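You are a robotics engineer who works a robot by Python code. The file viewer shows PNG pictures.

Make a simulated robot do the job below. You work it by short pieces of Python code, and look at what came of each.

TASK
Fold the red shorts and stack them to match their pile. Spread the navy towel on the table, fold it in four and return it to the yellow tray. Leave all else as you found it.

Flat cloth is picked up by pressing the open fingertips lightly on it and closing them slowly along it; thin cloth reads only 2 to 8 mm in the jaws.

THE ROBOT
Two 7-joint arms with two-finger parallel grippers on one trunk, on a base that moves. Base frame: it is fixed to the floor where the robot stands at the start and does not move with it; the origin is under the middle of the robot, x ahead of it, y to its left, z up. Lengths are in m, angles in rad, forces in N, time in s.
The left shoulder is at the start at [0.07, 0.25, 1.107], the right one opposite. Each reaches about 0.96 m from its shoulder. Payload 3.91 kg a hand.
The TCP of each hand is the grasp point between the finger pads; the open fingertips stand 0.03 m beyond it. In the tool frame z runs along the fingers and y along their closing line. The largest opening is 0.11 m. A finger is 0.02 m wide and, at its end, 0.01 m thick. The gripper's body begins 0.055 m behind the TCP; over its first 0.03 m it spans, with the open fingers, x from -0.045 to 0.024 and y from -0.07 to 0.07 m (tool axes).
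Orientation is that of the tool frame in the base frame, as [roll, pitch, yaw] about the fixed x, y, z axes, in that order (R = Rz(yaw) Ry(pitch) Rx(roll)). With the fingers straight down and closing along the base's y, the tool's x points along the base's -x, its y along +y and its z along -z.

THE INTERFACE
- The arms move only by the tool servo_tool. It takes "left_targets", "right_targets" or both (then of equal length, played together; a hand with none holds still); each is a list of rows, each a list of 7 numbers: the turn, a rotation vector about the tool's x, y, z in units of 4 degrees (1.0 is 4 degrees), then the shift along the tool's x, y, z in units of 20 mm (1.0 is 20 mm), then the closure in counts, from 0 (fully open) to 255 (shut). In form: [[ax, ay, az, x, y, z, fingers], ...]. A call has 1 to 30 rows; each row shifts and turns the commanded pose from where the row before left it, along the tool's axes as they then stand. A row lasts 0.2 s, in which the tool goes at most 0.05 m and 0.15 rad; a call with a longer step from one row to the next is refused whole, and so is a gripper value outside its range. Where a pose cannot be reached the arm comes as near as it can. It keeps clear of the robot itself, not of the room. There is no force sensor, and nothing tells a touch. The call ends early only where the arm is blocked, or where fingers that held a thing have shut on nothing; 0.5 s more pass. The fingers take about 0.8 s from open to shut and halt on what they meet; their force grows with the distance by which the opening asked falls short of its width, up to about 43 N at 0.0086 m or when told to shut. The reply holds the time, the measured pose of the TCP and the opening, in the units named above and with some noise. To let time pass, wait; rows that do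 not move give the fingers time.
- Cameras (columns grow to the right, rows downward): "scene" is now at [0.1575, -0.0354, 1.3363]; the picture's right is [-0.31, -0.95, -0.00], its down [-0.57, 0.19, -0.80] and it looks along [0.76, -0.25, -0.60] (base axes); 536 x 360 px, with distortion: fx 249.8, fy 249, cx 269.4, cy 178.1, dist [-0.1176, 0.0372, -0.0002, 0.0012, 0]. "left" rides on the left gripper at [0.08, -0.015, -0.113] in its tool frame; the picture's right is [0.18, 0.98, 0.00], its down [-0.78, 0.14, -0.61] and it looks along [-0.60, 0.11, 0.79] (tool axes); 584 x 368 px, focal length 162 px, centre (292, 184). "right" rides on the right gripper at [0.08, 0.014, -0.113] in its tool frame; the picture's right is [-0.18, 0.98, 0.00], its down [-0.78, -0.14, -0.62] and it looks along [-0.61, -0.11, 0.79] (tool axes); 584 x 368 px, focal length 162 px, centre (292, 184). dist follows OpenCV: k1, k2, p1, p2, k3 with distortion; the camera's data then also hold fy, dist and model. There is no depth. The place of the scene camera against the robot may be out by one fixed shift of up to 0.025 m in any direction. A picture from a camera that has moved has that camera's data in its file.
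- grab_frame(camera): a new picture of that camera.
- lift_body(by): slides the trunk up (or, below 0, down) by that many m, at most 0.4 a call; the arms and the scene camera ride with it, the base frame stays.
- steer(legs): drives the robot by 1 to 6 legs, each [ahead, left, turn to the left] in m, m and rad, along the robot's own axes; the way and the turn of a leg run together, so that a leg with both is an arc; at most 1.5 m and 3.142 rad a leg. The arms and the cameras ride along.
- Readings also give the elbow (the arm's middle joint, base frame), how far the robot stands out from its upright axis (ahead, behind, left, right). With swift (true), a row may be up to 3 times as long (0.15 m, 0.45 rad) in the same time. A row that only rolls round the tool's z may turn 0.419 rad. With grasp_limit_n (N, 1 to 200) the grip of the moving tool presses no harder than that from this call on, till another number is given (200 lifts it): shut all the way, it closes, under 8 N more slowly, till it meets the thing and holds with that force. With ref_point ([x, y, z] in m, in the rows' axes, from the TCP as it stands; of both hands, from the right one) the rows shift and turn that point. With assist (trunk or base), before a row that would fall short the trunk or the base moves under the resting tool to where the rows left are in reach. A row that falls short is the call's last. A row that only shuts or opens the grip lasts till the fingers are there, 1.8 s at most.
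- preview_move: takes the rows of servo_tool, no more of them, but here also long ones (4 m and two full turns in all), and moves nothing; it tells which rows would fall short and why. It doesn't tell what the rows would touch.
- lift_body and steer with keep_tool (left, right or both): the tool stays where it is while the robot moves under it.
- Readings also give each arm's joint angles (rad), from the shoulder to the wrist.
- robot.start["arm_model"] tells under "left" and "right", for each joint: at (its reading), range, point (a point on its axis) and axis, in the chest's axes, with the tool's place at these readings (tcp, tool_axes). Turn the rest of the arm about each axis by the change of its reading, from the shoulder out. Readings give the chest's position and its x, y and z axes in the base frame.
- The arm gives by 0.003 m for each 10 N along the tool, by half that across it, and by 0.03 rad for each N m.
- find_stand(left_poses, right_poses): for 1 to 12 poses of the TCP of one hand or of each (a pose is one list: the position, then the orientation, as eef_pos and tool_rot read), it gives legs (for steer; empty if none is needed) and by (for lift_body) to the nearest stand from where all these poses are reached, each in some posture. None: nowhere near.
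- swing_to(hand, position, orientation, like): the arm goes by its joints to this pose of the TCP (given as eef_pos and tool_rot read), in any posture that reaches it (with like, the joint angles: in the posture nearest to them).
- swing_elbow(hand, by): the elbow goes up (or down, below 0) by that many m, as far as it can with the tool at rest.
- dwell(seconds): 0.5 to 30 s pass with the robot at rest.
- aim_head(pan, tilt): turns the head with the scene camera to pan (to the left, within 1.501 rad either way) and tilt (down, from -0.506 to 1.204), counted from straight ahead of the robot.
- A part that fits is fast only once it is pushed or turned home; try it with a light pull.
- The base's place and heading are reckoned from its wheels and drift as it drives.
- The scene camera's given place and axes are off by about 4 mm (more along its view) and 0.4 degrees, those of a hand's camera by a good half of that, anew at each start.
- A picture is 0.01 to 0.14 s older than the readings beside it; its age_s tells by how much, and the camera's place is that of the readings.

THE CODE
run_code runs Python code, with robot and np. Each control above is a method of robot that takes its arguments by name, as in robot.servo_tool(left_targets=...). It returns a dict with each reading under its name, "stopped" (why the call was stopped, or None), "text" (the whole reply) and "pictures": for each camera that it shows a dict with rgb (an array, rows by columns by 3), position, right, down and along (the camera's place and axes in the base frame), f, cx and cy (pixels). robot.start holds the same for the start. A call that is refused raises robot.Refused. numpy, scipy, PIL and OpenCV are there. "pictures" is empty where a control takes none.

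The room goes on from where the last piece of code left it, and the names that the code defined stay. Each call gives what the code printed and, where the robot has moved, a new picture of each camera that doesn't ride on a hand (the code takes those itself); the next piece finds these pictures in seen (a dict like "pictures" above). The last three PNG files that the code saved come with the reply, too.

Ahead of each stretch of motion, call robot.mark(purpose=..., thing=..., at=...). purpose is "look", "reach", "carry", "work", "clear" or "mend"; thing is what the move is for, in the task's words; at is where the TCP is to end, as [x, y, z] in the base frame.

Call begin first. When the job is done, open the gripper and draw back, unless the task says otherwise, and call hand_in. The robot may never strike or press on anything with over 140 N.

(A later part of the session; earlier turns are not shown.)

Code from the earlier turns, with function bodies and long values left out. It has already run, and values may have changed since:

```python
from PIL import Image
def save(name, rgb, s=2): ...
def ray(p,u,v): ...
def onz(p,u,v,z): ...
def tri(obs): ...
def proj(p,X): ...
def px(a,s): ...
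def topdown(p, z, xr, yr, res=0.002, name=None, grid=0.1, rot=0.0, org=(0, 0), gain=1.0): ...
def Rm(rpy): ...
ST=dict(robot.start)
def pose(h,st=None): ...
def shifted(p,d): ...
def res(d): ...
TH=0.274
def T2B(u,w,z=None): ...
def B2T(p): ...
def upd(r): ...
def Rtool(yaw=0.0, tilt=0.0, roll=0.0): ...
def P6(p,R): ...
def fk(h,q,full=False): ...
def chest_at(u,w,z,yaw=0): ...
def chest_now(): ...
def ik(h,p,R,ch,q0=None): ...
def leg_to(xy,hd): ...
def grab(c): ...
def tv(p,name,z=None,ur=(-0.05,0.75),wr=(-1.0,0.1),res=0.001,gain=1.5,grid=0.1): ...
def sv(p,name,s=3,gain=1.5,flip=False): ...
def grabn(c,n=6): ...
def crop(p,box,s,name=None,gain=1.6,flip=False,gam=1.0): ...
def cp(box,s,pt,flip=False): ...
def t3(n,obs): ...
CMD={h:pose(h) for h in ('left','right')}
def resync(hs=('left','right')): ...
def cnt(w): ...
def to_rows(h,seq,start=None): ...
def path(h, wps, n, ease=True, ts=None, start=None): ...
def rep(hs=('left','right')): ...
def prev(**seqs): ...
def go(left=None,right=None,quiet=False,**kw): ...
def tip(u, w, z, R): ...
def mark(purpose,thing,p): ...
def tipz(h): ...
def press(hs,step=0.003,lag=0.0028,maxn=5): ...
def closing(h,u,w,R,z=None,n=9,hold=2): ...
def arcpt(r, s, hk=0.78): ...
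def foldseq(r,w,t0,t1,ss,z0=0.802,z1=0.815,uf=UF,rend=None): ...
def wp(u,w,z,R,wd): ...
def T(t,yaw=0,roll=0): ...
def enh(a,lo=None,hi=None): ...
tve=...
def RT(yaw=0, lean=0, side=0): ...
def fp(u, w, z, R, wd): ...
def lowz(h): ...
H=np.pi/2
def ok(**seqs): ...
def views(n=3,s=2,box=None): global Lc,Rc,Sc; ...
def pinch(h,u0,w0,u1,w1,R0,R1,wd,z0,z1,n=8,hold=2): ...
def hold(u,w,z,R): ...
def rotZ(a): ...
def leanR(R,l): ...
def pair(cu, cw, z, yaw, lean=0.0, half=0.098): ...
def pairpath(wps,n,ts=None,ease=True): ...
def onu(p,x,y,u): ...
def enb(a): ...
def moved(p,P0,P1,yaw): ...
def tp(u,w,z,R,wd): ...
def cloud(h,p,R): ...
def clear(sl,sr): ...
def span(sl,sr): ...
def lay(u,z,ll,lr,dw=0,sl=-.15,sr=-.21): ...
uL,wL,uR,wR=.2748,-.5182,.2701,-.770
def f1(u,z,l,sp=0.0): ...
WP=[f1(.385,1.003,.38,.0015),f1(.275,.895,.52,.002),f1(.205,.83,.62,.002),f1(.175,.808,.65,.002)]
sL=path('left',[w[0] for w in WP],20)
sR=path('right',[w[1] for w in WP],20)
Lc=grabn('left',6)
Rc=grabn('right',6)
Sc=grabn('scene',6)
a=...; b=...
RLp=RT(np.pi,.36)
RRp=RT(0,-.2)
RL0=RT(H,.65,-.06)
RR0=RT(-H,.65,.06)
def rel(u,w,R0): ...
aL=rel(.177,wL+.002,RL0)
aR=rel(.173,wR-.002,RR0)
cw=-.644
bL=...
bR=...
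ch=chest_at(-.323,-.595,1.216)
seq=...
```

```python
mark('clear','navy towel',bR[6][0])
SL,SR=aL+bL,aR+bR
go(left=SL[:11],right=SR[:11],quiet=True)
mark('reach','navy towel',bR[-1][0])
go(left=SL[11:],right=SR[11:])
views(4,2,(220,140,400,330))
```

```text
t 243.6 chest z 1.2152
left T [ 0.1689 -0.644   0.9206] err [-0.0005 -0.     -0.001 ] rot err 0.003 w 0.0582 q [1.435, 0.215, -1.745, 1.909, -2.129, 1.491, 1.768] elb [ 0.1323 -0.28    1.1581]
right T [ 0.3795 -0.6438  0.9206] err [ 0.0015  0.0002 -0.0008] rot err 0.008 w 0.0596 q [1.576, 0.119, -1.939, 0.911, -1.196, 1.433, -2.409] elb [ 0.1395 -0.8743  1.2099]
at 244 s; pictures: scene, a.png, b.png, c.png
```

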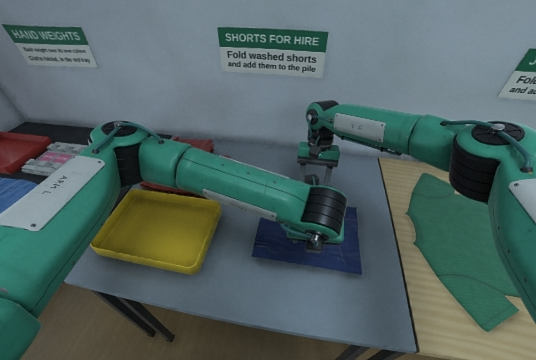

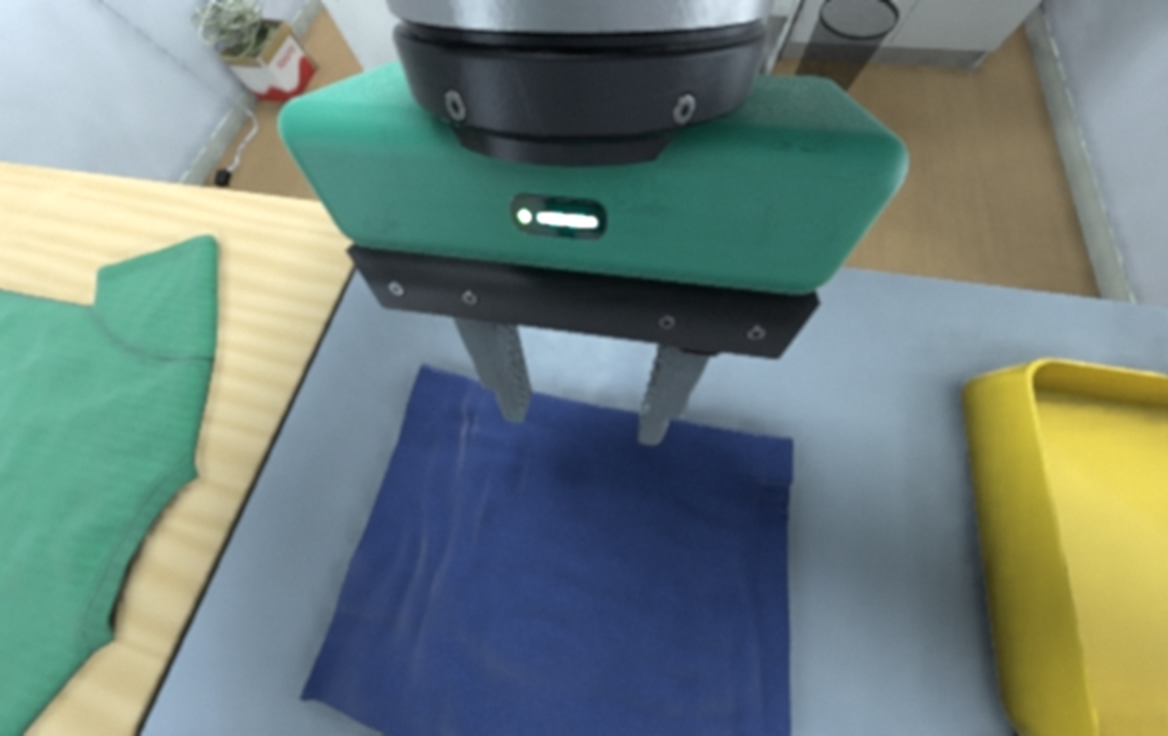

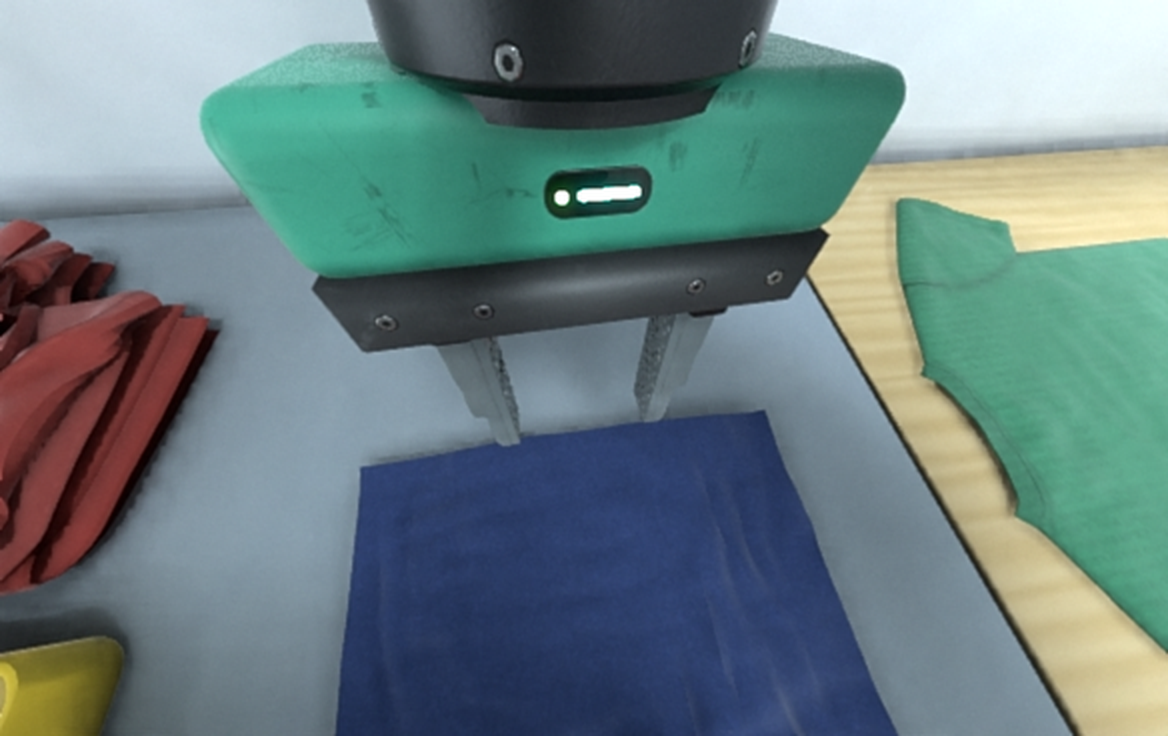

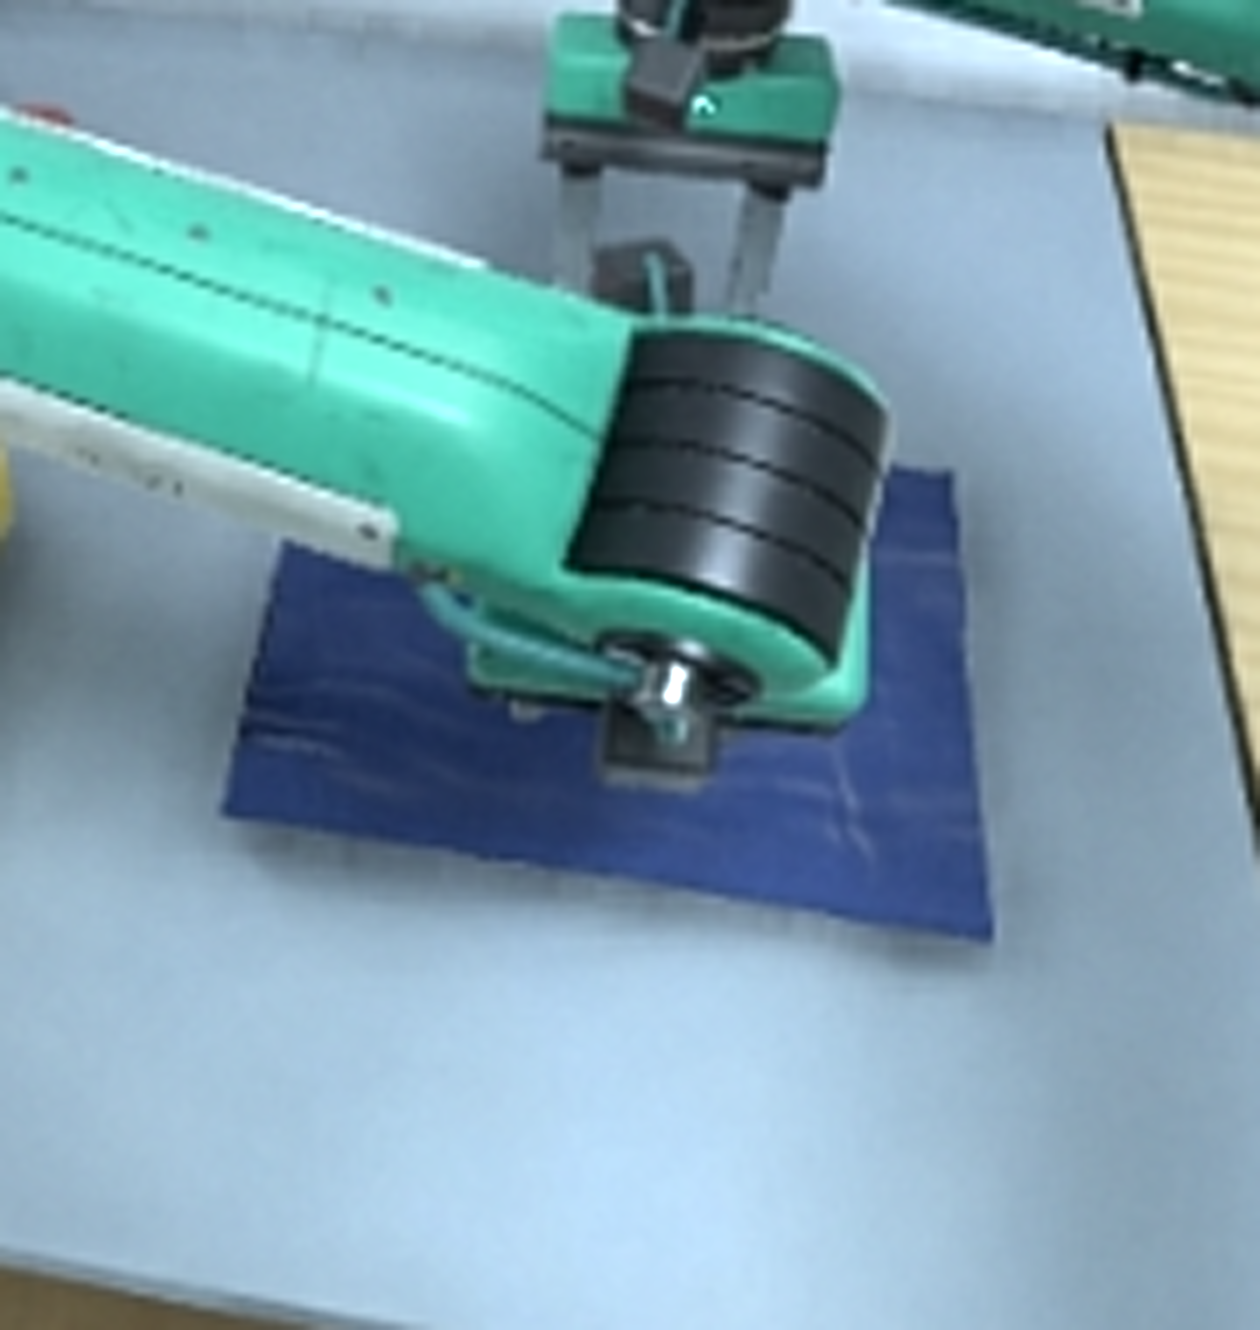

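```python
tve(Sc,'c.png',0.805,(0.1,0.46),(-0.86,-0.44),0.0005,0.05,2.0)
tve(Lc,'a.png',0.805,(0.1,0.46),(-0.86,-0.44),0.0005,0.05,1.8)
tve(Rc,'b.png',0.805,(0.1,0.46),(-0.86,-0.44),0.0005,0.05,1.8)
```

```text
at 244 s; pictures: c.png, a.png, b.png
```

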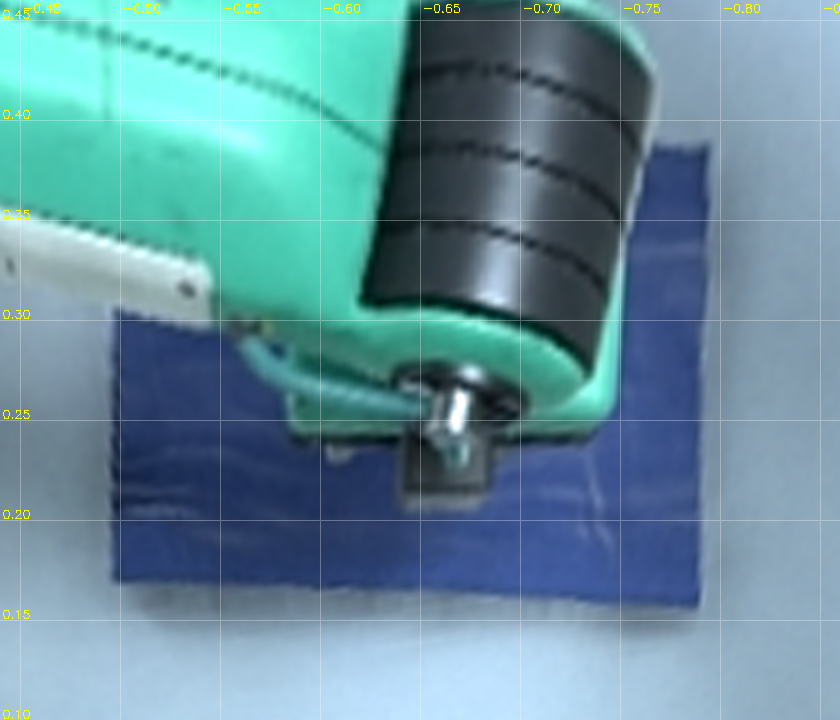

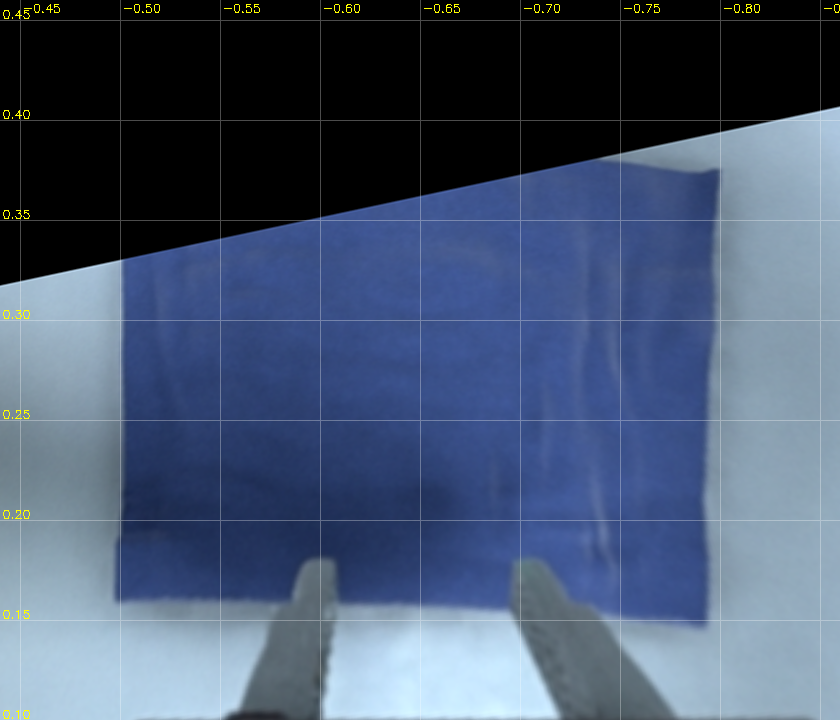

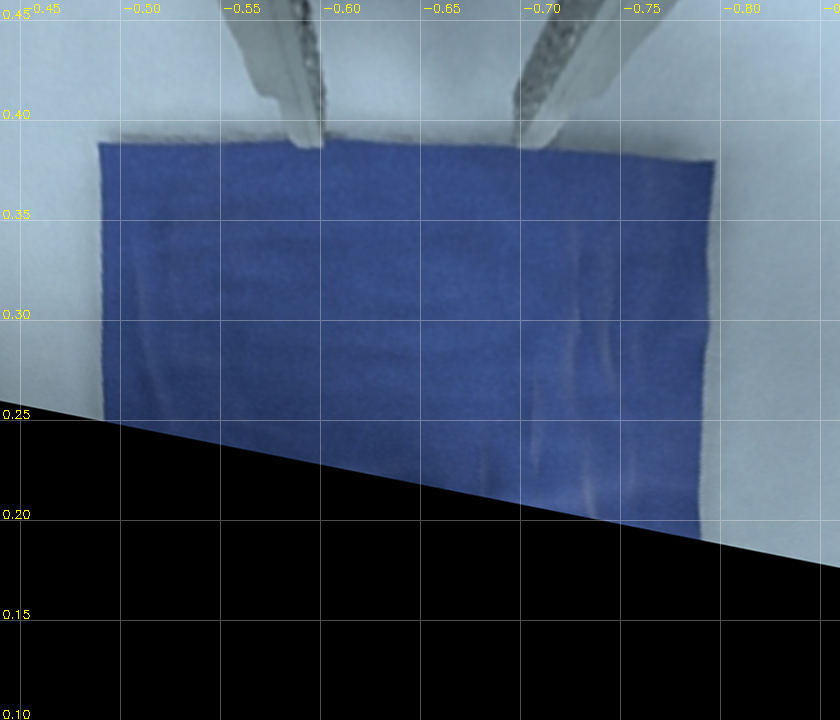

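```python
uL,wL,uR,wR=.181,-.646,.360,-.6435
dL=path('left',[fp(uL,wL,.84,RLp,.06),fp(uL,wL,.808,RLp,.06)],7)+[fp(uL,wL,.802,RLp,.06),fp(uL,wL,.7975,RLp,.06)]
dR=path('right',[fp(uR+.002,wR,.84,RRp,.06),fp(uR,wR,.808,RRp,.06)],7)+[fp(uR,wR,.802,RRp,.06),fp(uR,wR,.797,RRp,.06)]
print(clear(dL,dR))
if ok(left=dL,right=dR):
    mark('reach','navy towel',dR[-1][0])
    go(left=dL,right=dR)
    print(lowz('left'),lowz('right'))
    views(3,2,(220,140,400,330))
```

```text
[0.059 0.056 0.052 0.05  0.049 0.048 0.048 0.048 0.048]
left max step 0.015 m 0.000 rad
right max step 0.015 m 0.000 rad
every row is in reach
t 245.6 chest z 1.2159
left T [ 0.17   -0.6453  0.8344] err [-0.0004  0.0007  0.0053] rot err 0.011 w 0.0582 q [1.302, 0.194, -1.836, 1.805, -2.285, 1.393, 1.77] elb [ 0.1216 -0.2877  1.1059]
right T [ 0.3668 -0.6434  0.8335] err [0.0008 0.0001 0.0051] rot err 0.006 w 0.0596 q [1.443, 0.091, -1.963, 0.85, -1.255, 1.33, -2.429] elb [ 0.1365 -0.8632  1.1581]
0.8027560022173578 0.8020992756449278
at 246 s; pictures: scene, a.png, b.png, c.png
```

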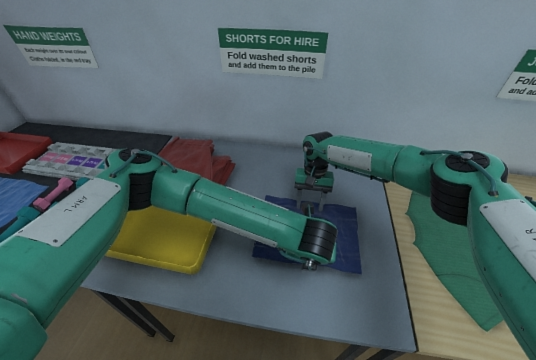

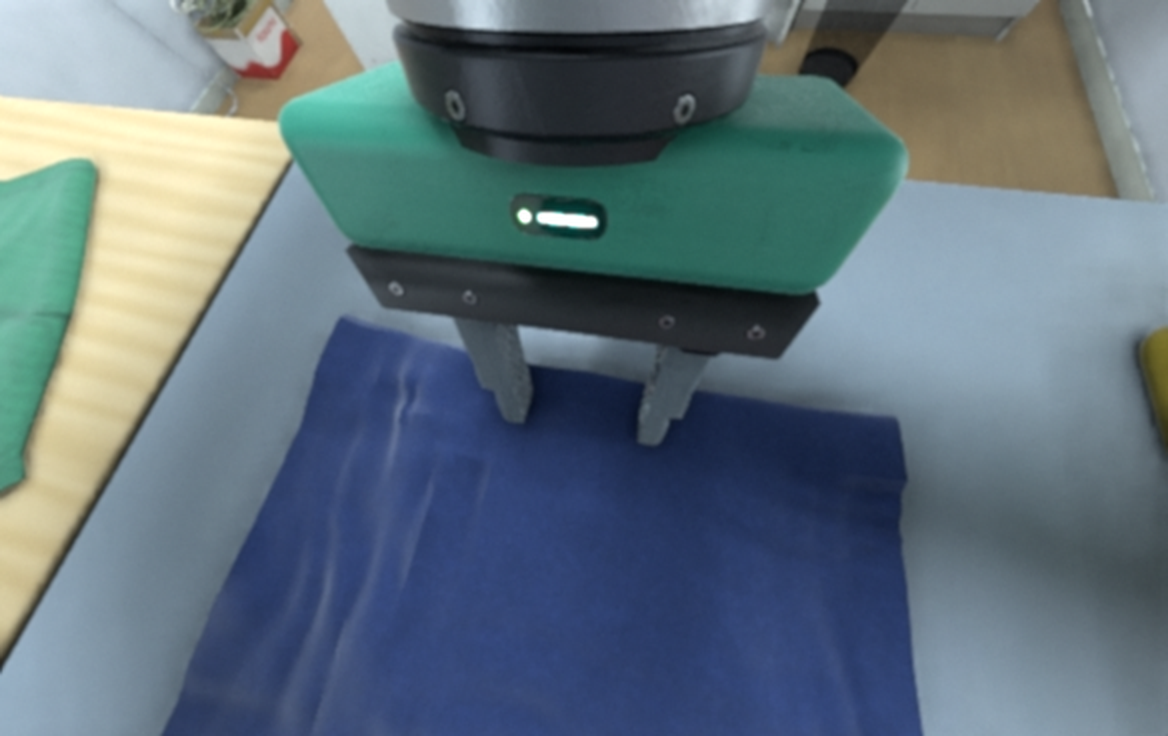

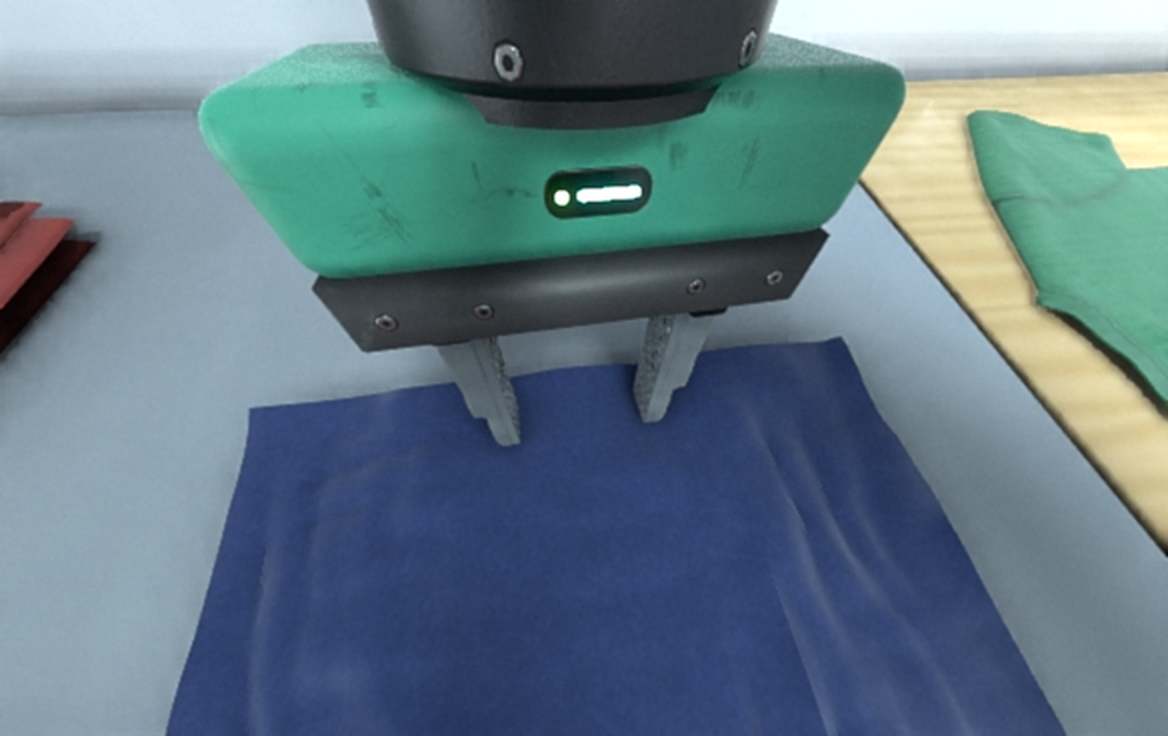

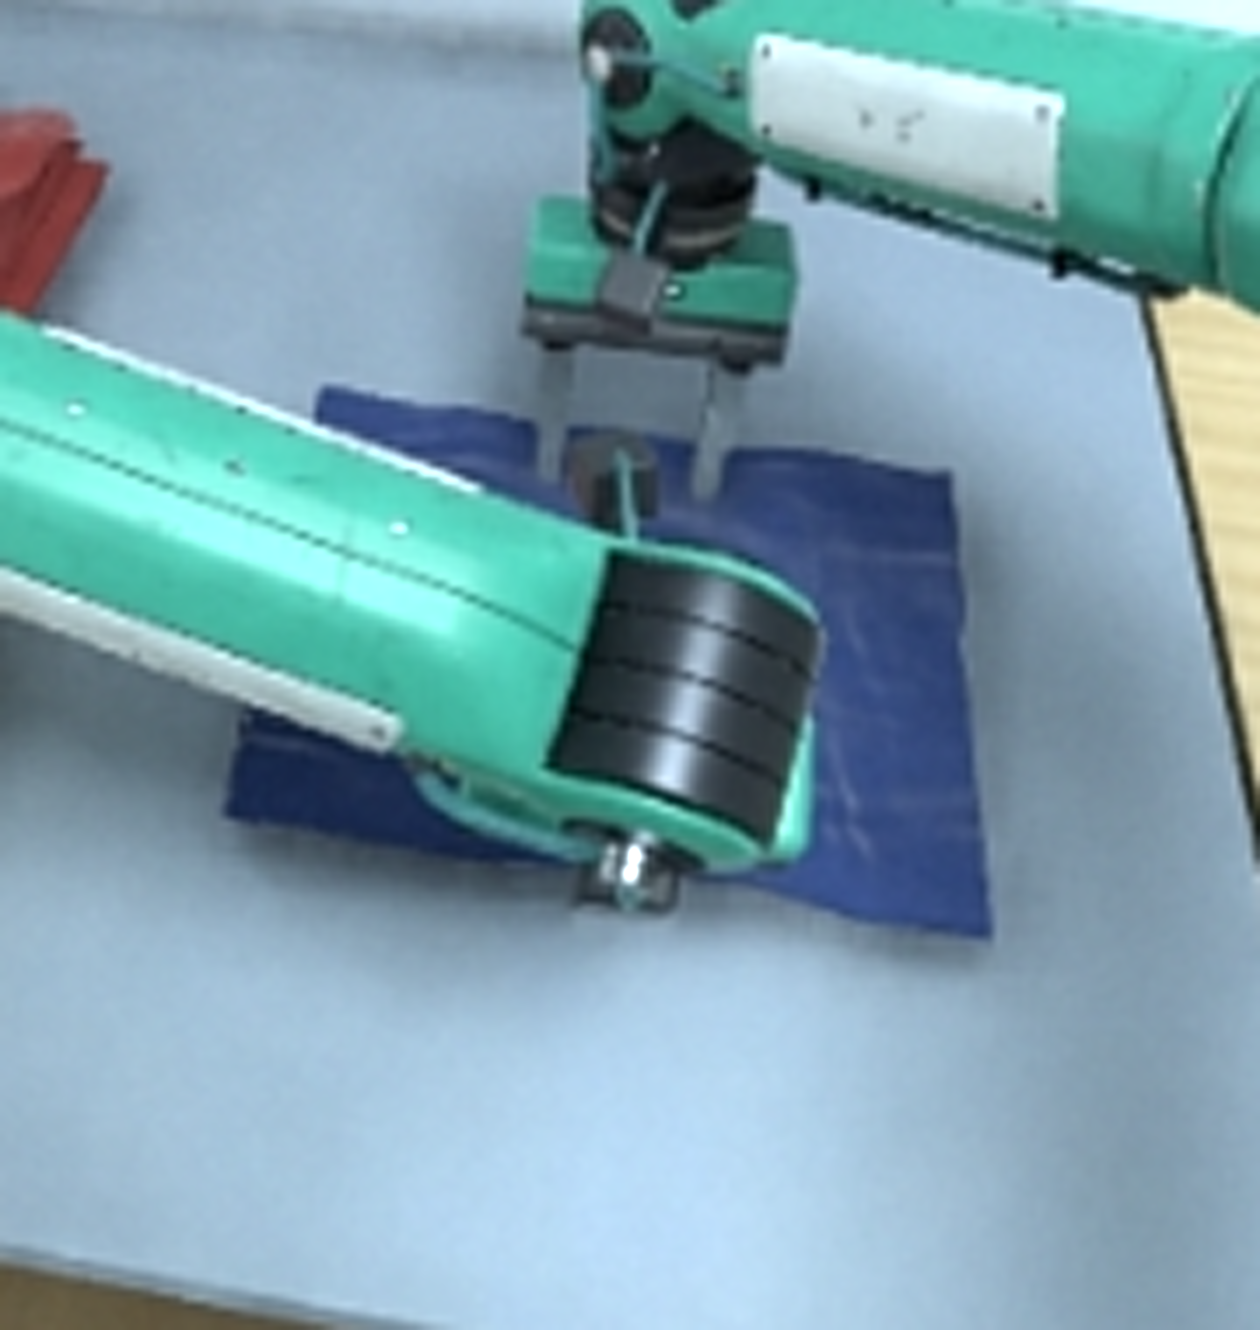

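```python
pL=pinch('left',uL,wL,uL,wL,RLp,RLp,.06,.7975,.7982,n=9,hold=2)[1:]
pR=pinch('right',uR,wR,uR,wR,RRp,RRp,.06,.797,.7975,n=9,hold=2)[1:]
mark('work','navy towel',pR[-1][0])
go(left=pL,right=pR)
print(lowz('left'),lowz('right'))
views(3,2,(220,140,400,330))
```

```text
t 248.1 chest z 1.2172
left T [ 0.1698 -0.6457  0.8345] err [-0.0006  0.0003  0.0047] rot err 0.009 w 0.0087 q [1.3, 0.192, -1.836, 1.803, -2.286, 1.395, 1.77] elb [ 0.1211 -0.2887  1.1059]
right T [ 0.3674 -0.6422  0.8338] err [0.0015 0.0013 0.0049] rot err 0.003 w 0.0104 q [1.45, 0.08, -1.99, 0.838, -1.229, 1.325, -2.445] elb [ 0.1367 -0.8591  1.161 ]
0.8029031078369372 0.802394870958936
at 248 s; pictures: scene, a.png, b.png, c.png
```

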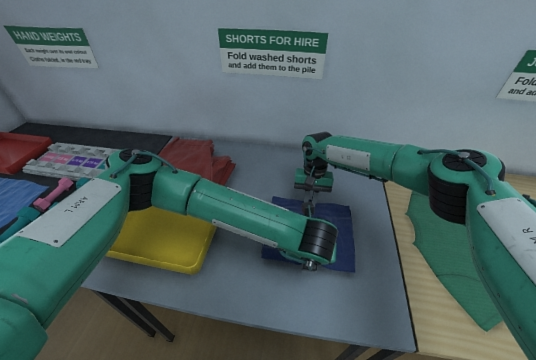

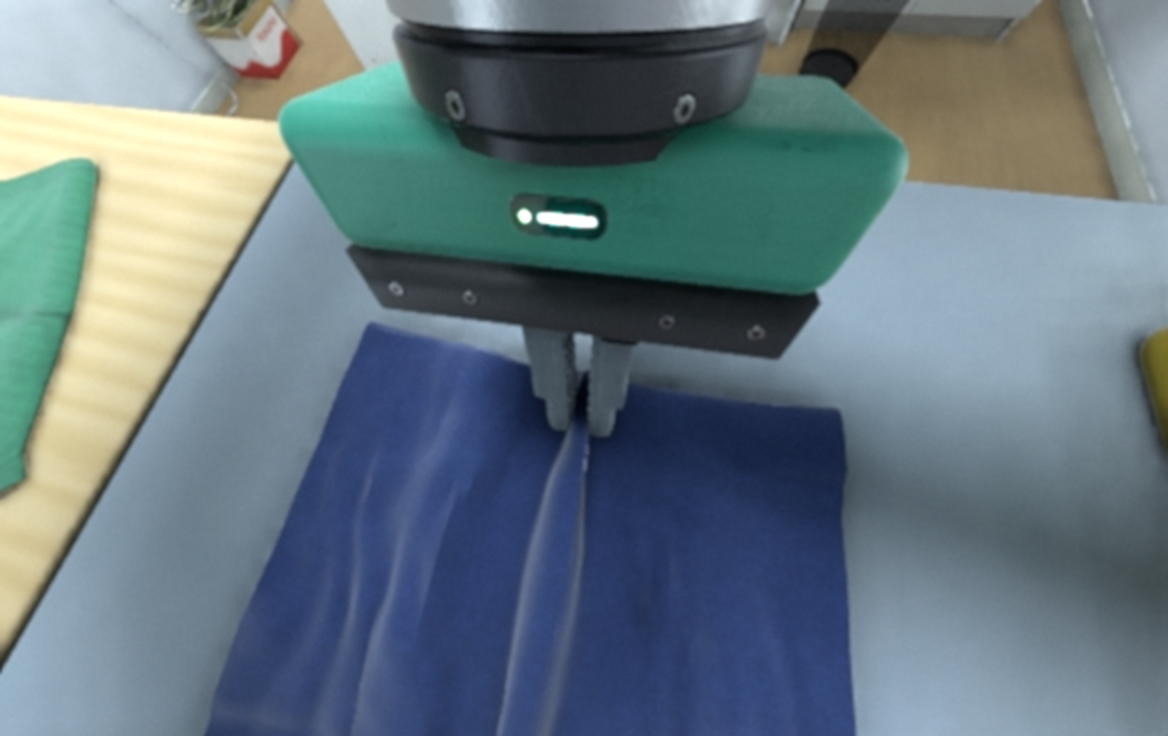

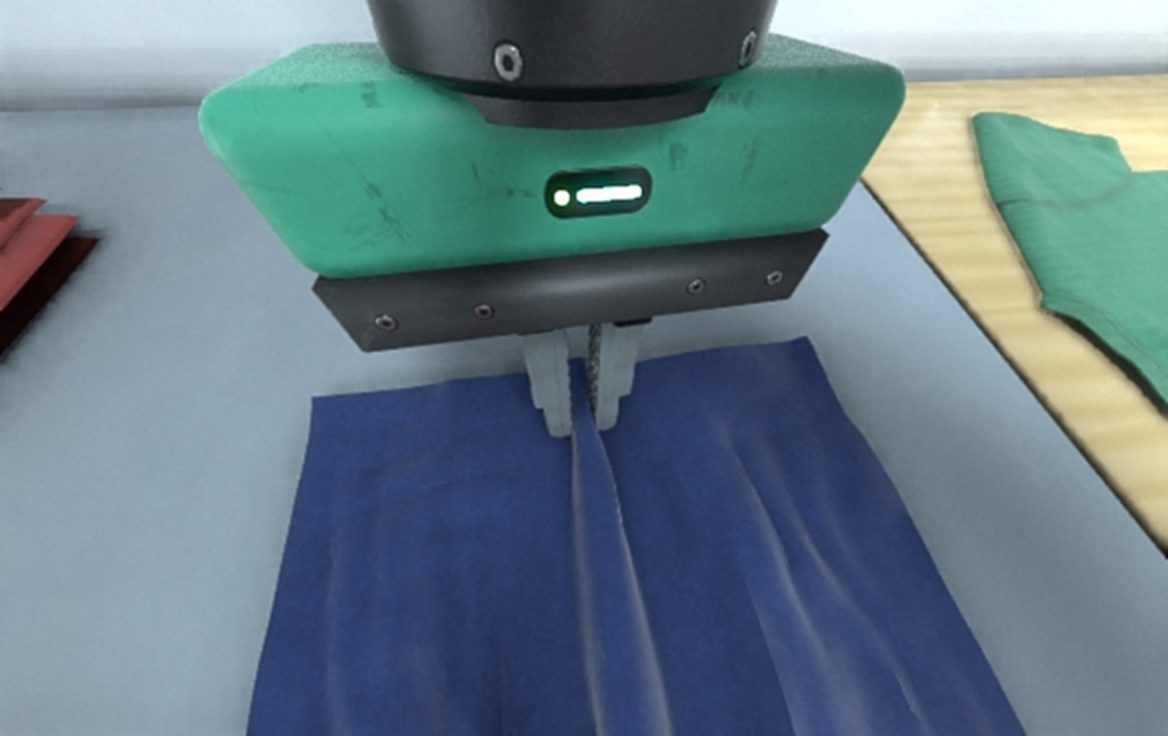

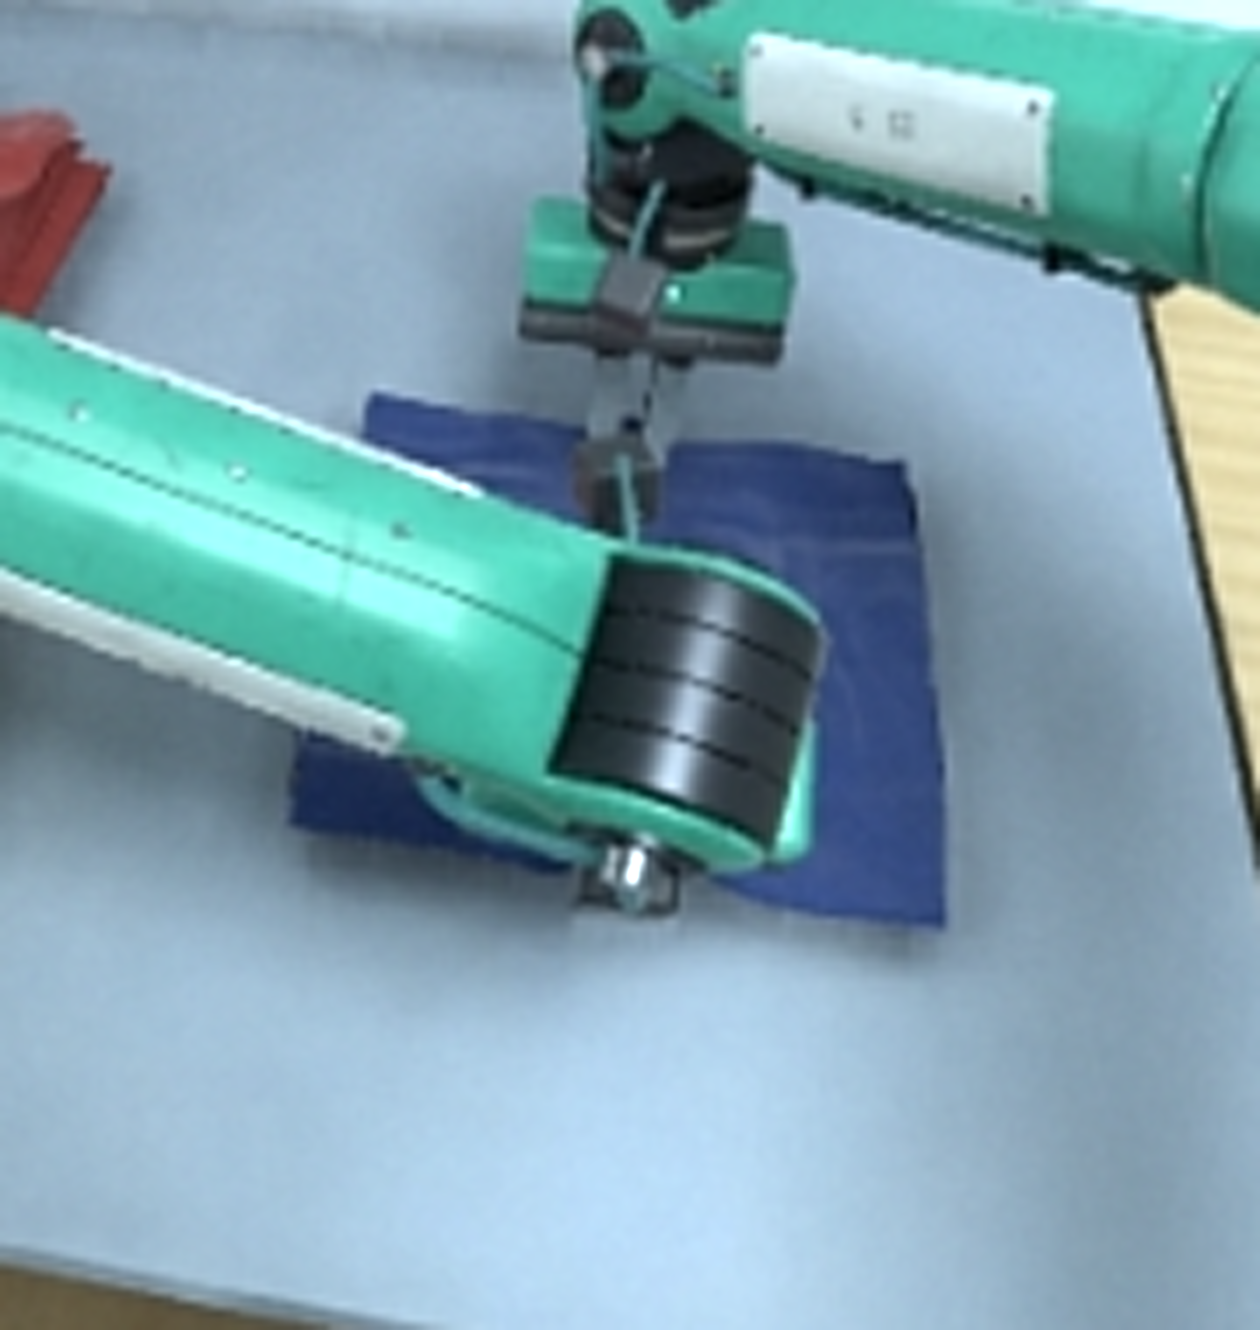

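```python
cu,cw,hf=(uL+uR)/2,(wL+wR)/2,(uR-uL)/2
sL,sR=pairpath([(cu,cw,.798,.0,0,hf),(cu,cw,.88,0,0,hf),(cu,cw,.955,-.06,0,hf)],11)
if ok(left=sL,right=sR):
    mark('work','navy towel',sR[-1][0])
    go(left=sL,right=sR)
    views(3,2,(220,110,400,300))
```

```text
left max step 0.019 m 0.015 rad
right max step 0.019 m 0.015 rad
every row is in reach
t 250.8 chest z 1.2156
left T [ 0.1708 -0.6389  0.986 ] err [ 0.0002 -0.0002 -0.0006] rot err 0.008 w 0.0084 q [1.525, 0.244, -1.663, 1.96, -2.016, 1.538, 1.688] elb [ 0.1333 -0.2681  1.196 ]
right T [ 0.3676 -0.6495  0.9865] err [0.0018 0.001  0.0001] rot err 0.006 w 0.0094 q [1.684, 0.18, -1.927, 1.037, -1.147, 1.478, -2.299] elb [ 0.136  -0.8985  1.254 ]
at 252 s; pictures: scene, a.png, b.png, c.png
```

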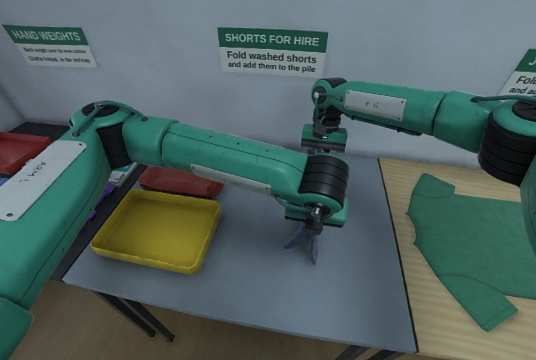

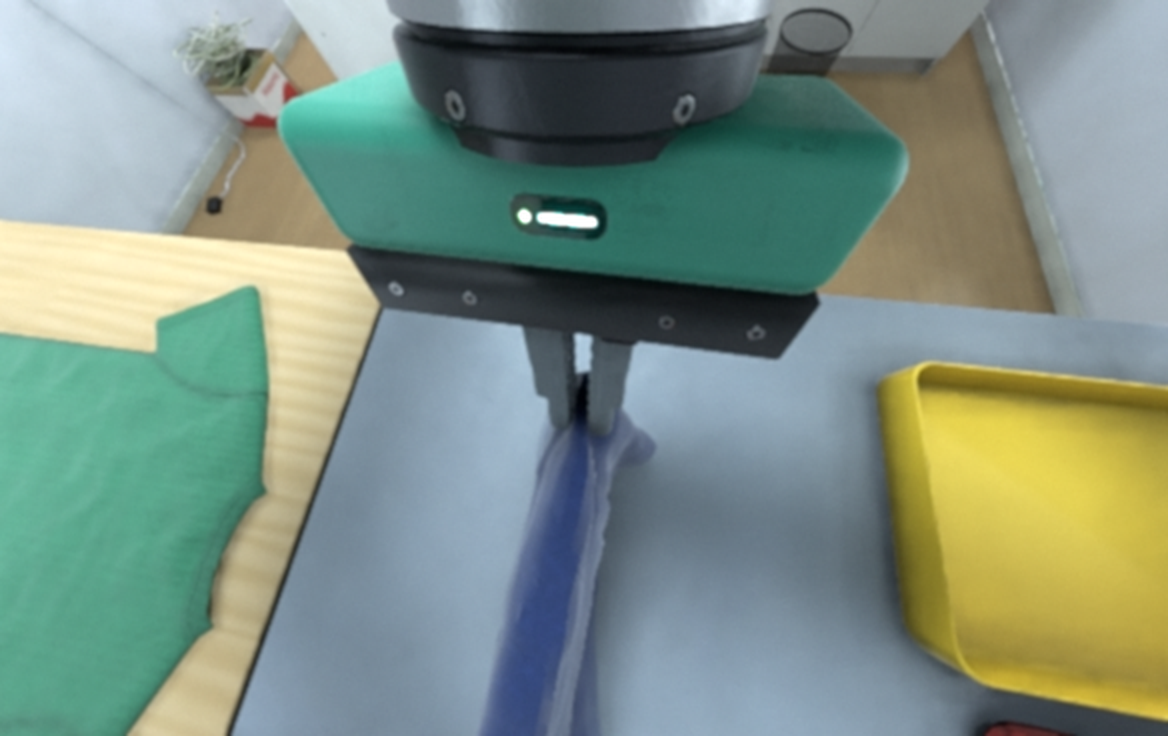

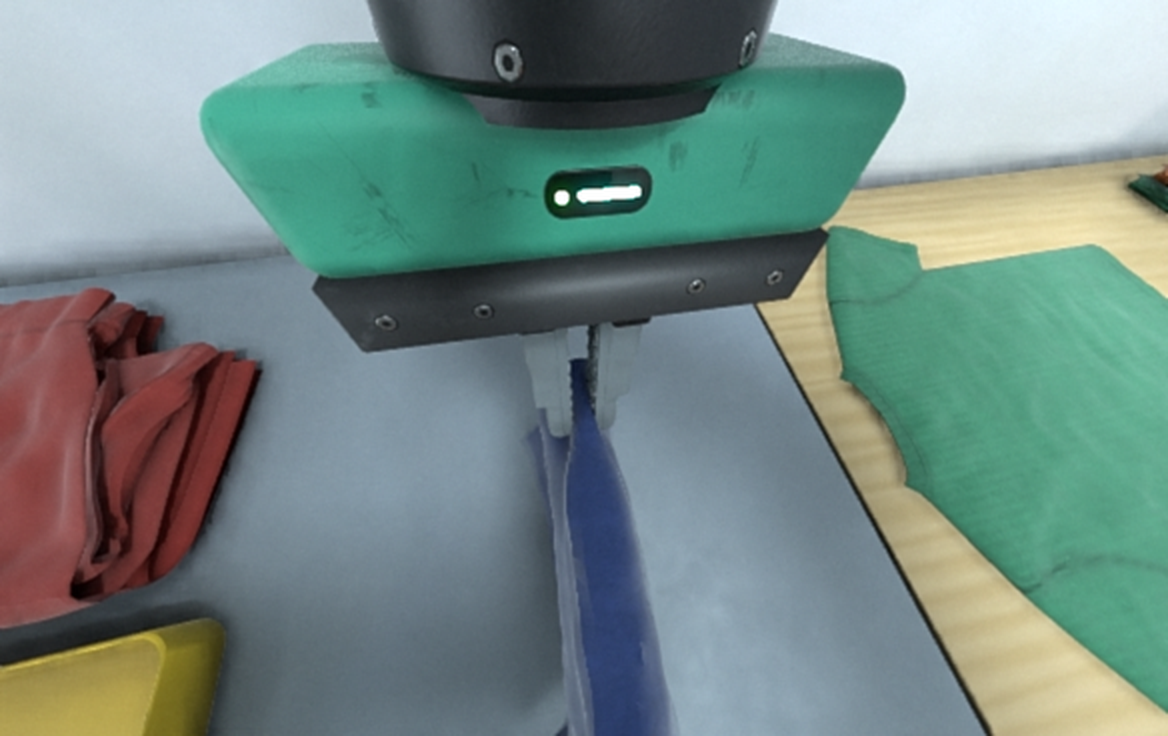

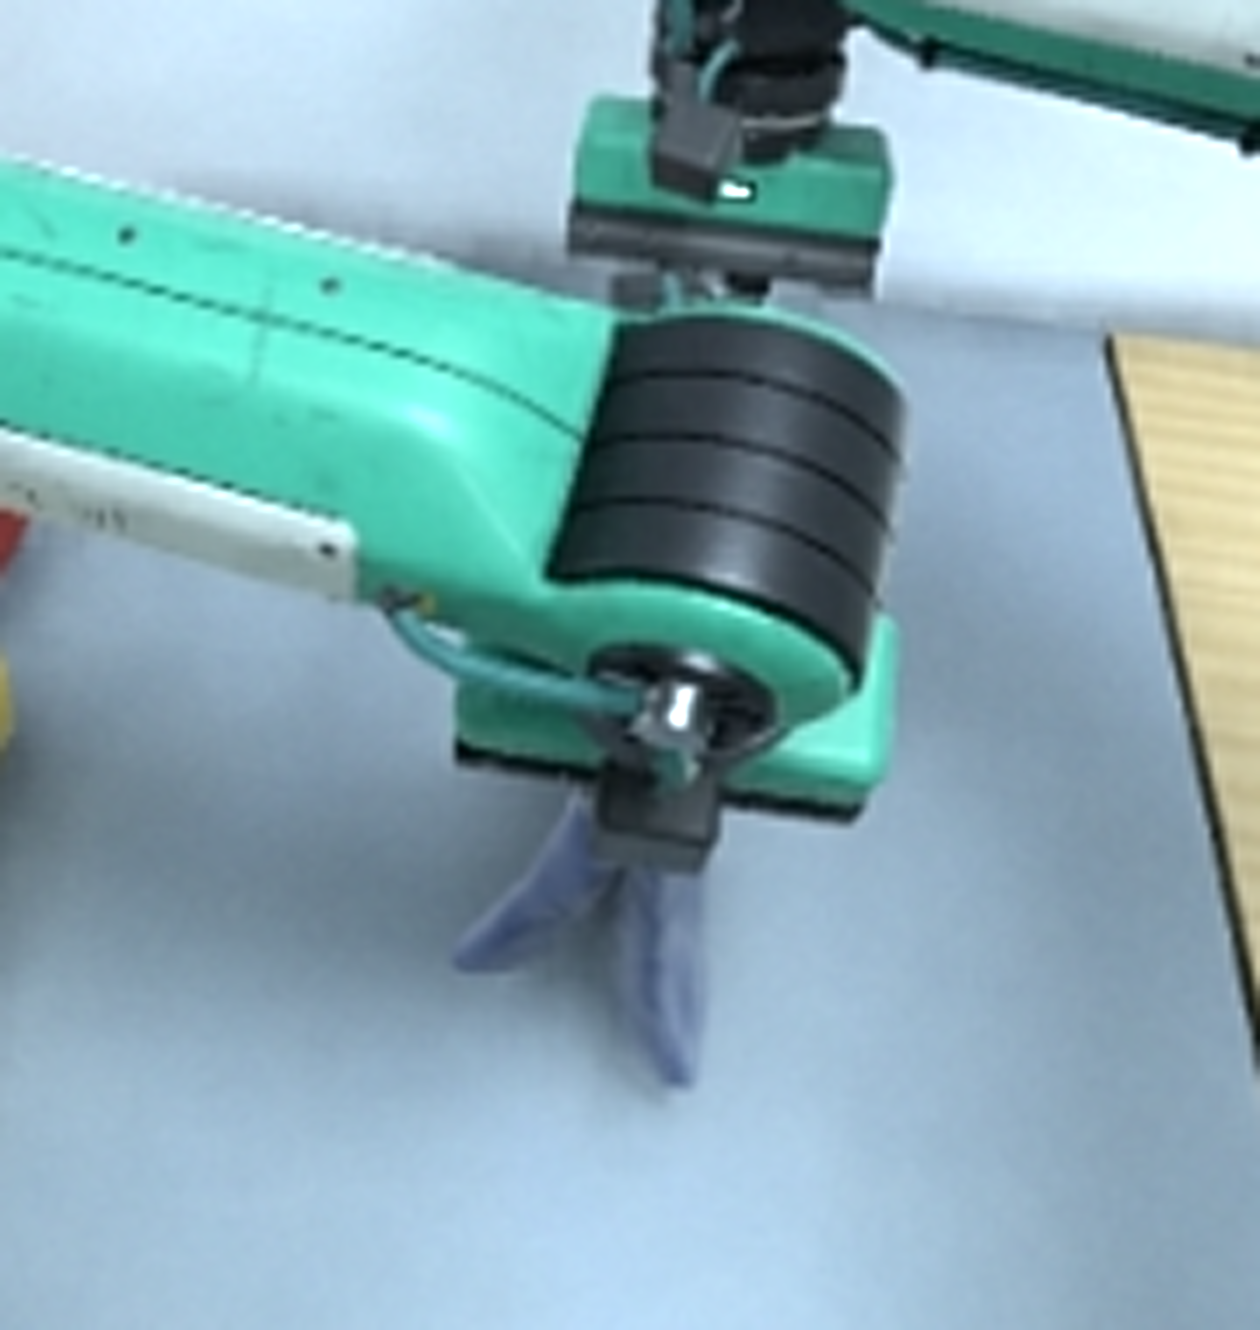

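```python
sL,sR=pairpath([(cu,cw,.955,-.06,0,hf),(.265,-.615,.99,-.7,0.03,hf),(.262,-.565,1.0,-H,0.1,hf)],18)
print(clear(sL,sR))
if ok(left=sL,right=sR):
    mark('carry','navy towel',T2B(.262,-.30,1.03))
    go(left=sL,right=sR)
    x,y,h=ST['robot x, y, heading']; b=B2T(np.array([x,y,0])); print(b)
    tgt=T2B(b[0],b[1]+.35,0)[:2]
    lg=leg_to(tgt,TH); print(lg)
    before={h:(pose(h),CMD[h]) for h in ('left','right')}
    upd(robot.steer(legs=[lg]))
    resync(); rep(); print(ST['robot x, y, heading'])
    views(4,2,None)
```

```text
[0.048 0.048 0.049 0.049 0.049 0.049 0.049 0.05  0.05  0.05  0.05  0.05  0.05  0.049 0.049 0.049 0.048 0.048]
left max step 0.015 m 0.110 rad
right max step 0.010 m 0.110 rad
every row is in reach
t 256.5 chest z 1.2153
left T [ 0.2578 -0.4651  1.0326] err [-0.0014 -0.0002  0.0002] rot err 0.007 w 0.0073 q [1.571, 0.771, -1.581, 1.848, -1.484, 1.192, -0.527] elb [ 0.0424 -0.0815  1.2159]
right T [ 0.2597 -0.6581  1.0332] err [0.0006 0.0023 0.001 ] rot err 0.003 w 0.0078 q [1.993, 0.45, -2.11, 1.778, -1.26, 0.948, -0.415] elb [ 0.0805 -1.0041  1.357 ]
[-0.329  -0.5951  0.    ]
[0.00017500000000269492, 0.34999997083333273, -0.0010000000000000009]
left T [ 0.2592 -0.1218  1.0327] err [0. 0. 0.] rot err 0.000 w 0.0073 q [1.571, 0.77, -1.581, 1.847, -1.482, 1.194, -0.529] elb [0.0457 0.2625 1.2161]
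right T [ 0.2602 -0.3148  1.0331] err [0. 0. 0.] rot err 0.000 w 0.0078 q [1.993, 0.45, -2.11, 1.777, -1.26, 0.948, -0.417] elb [ 0.0791 -0.6612  1.357 ]
[0.2724, -0.3482, 0.271]
at 259 s; pictures: scene, a.png, b.png, c.png
```

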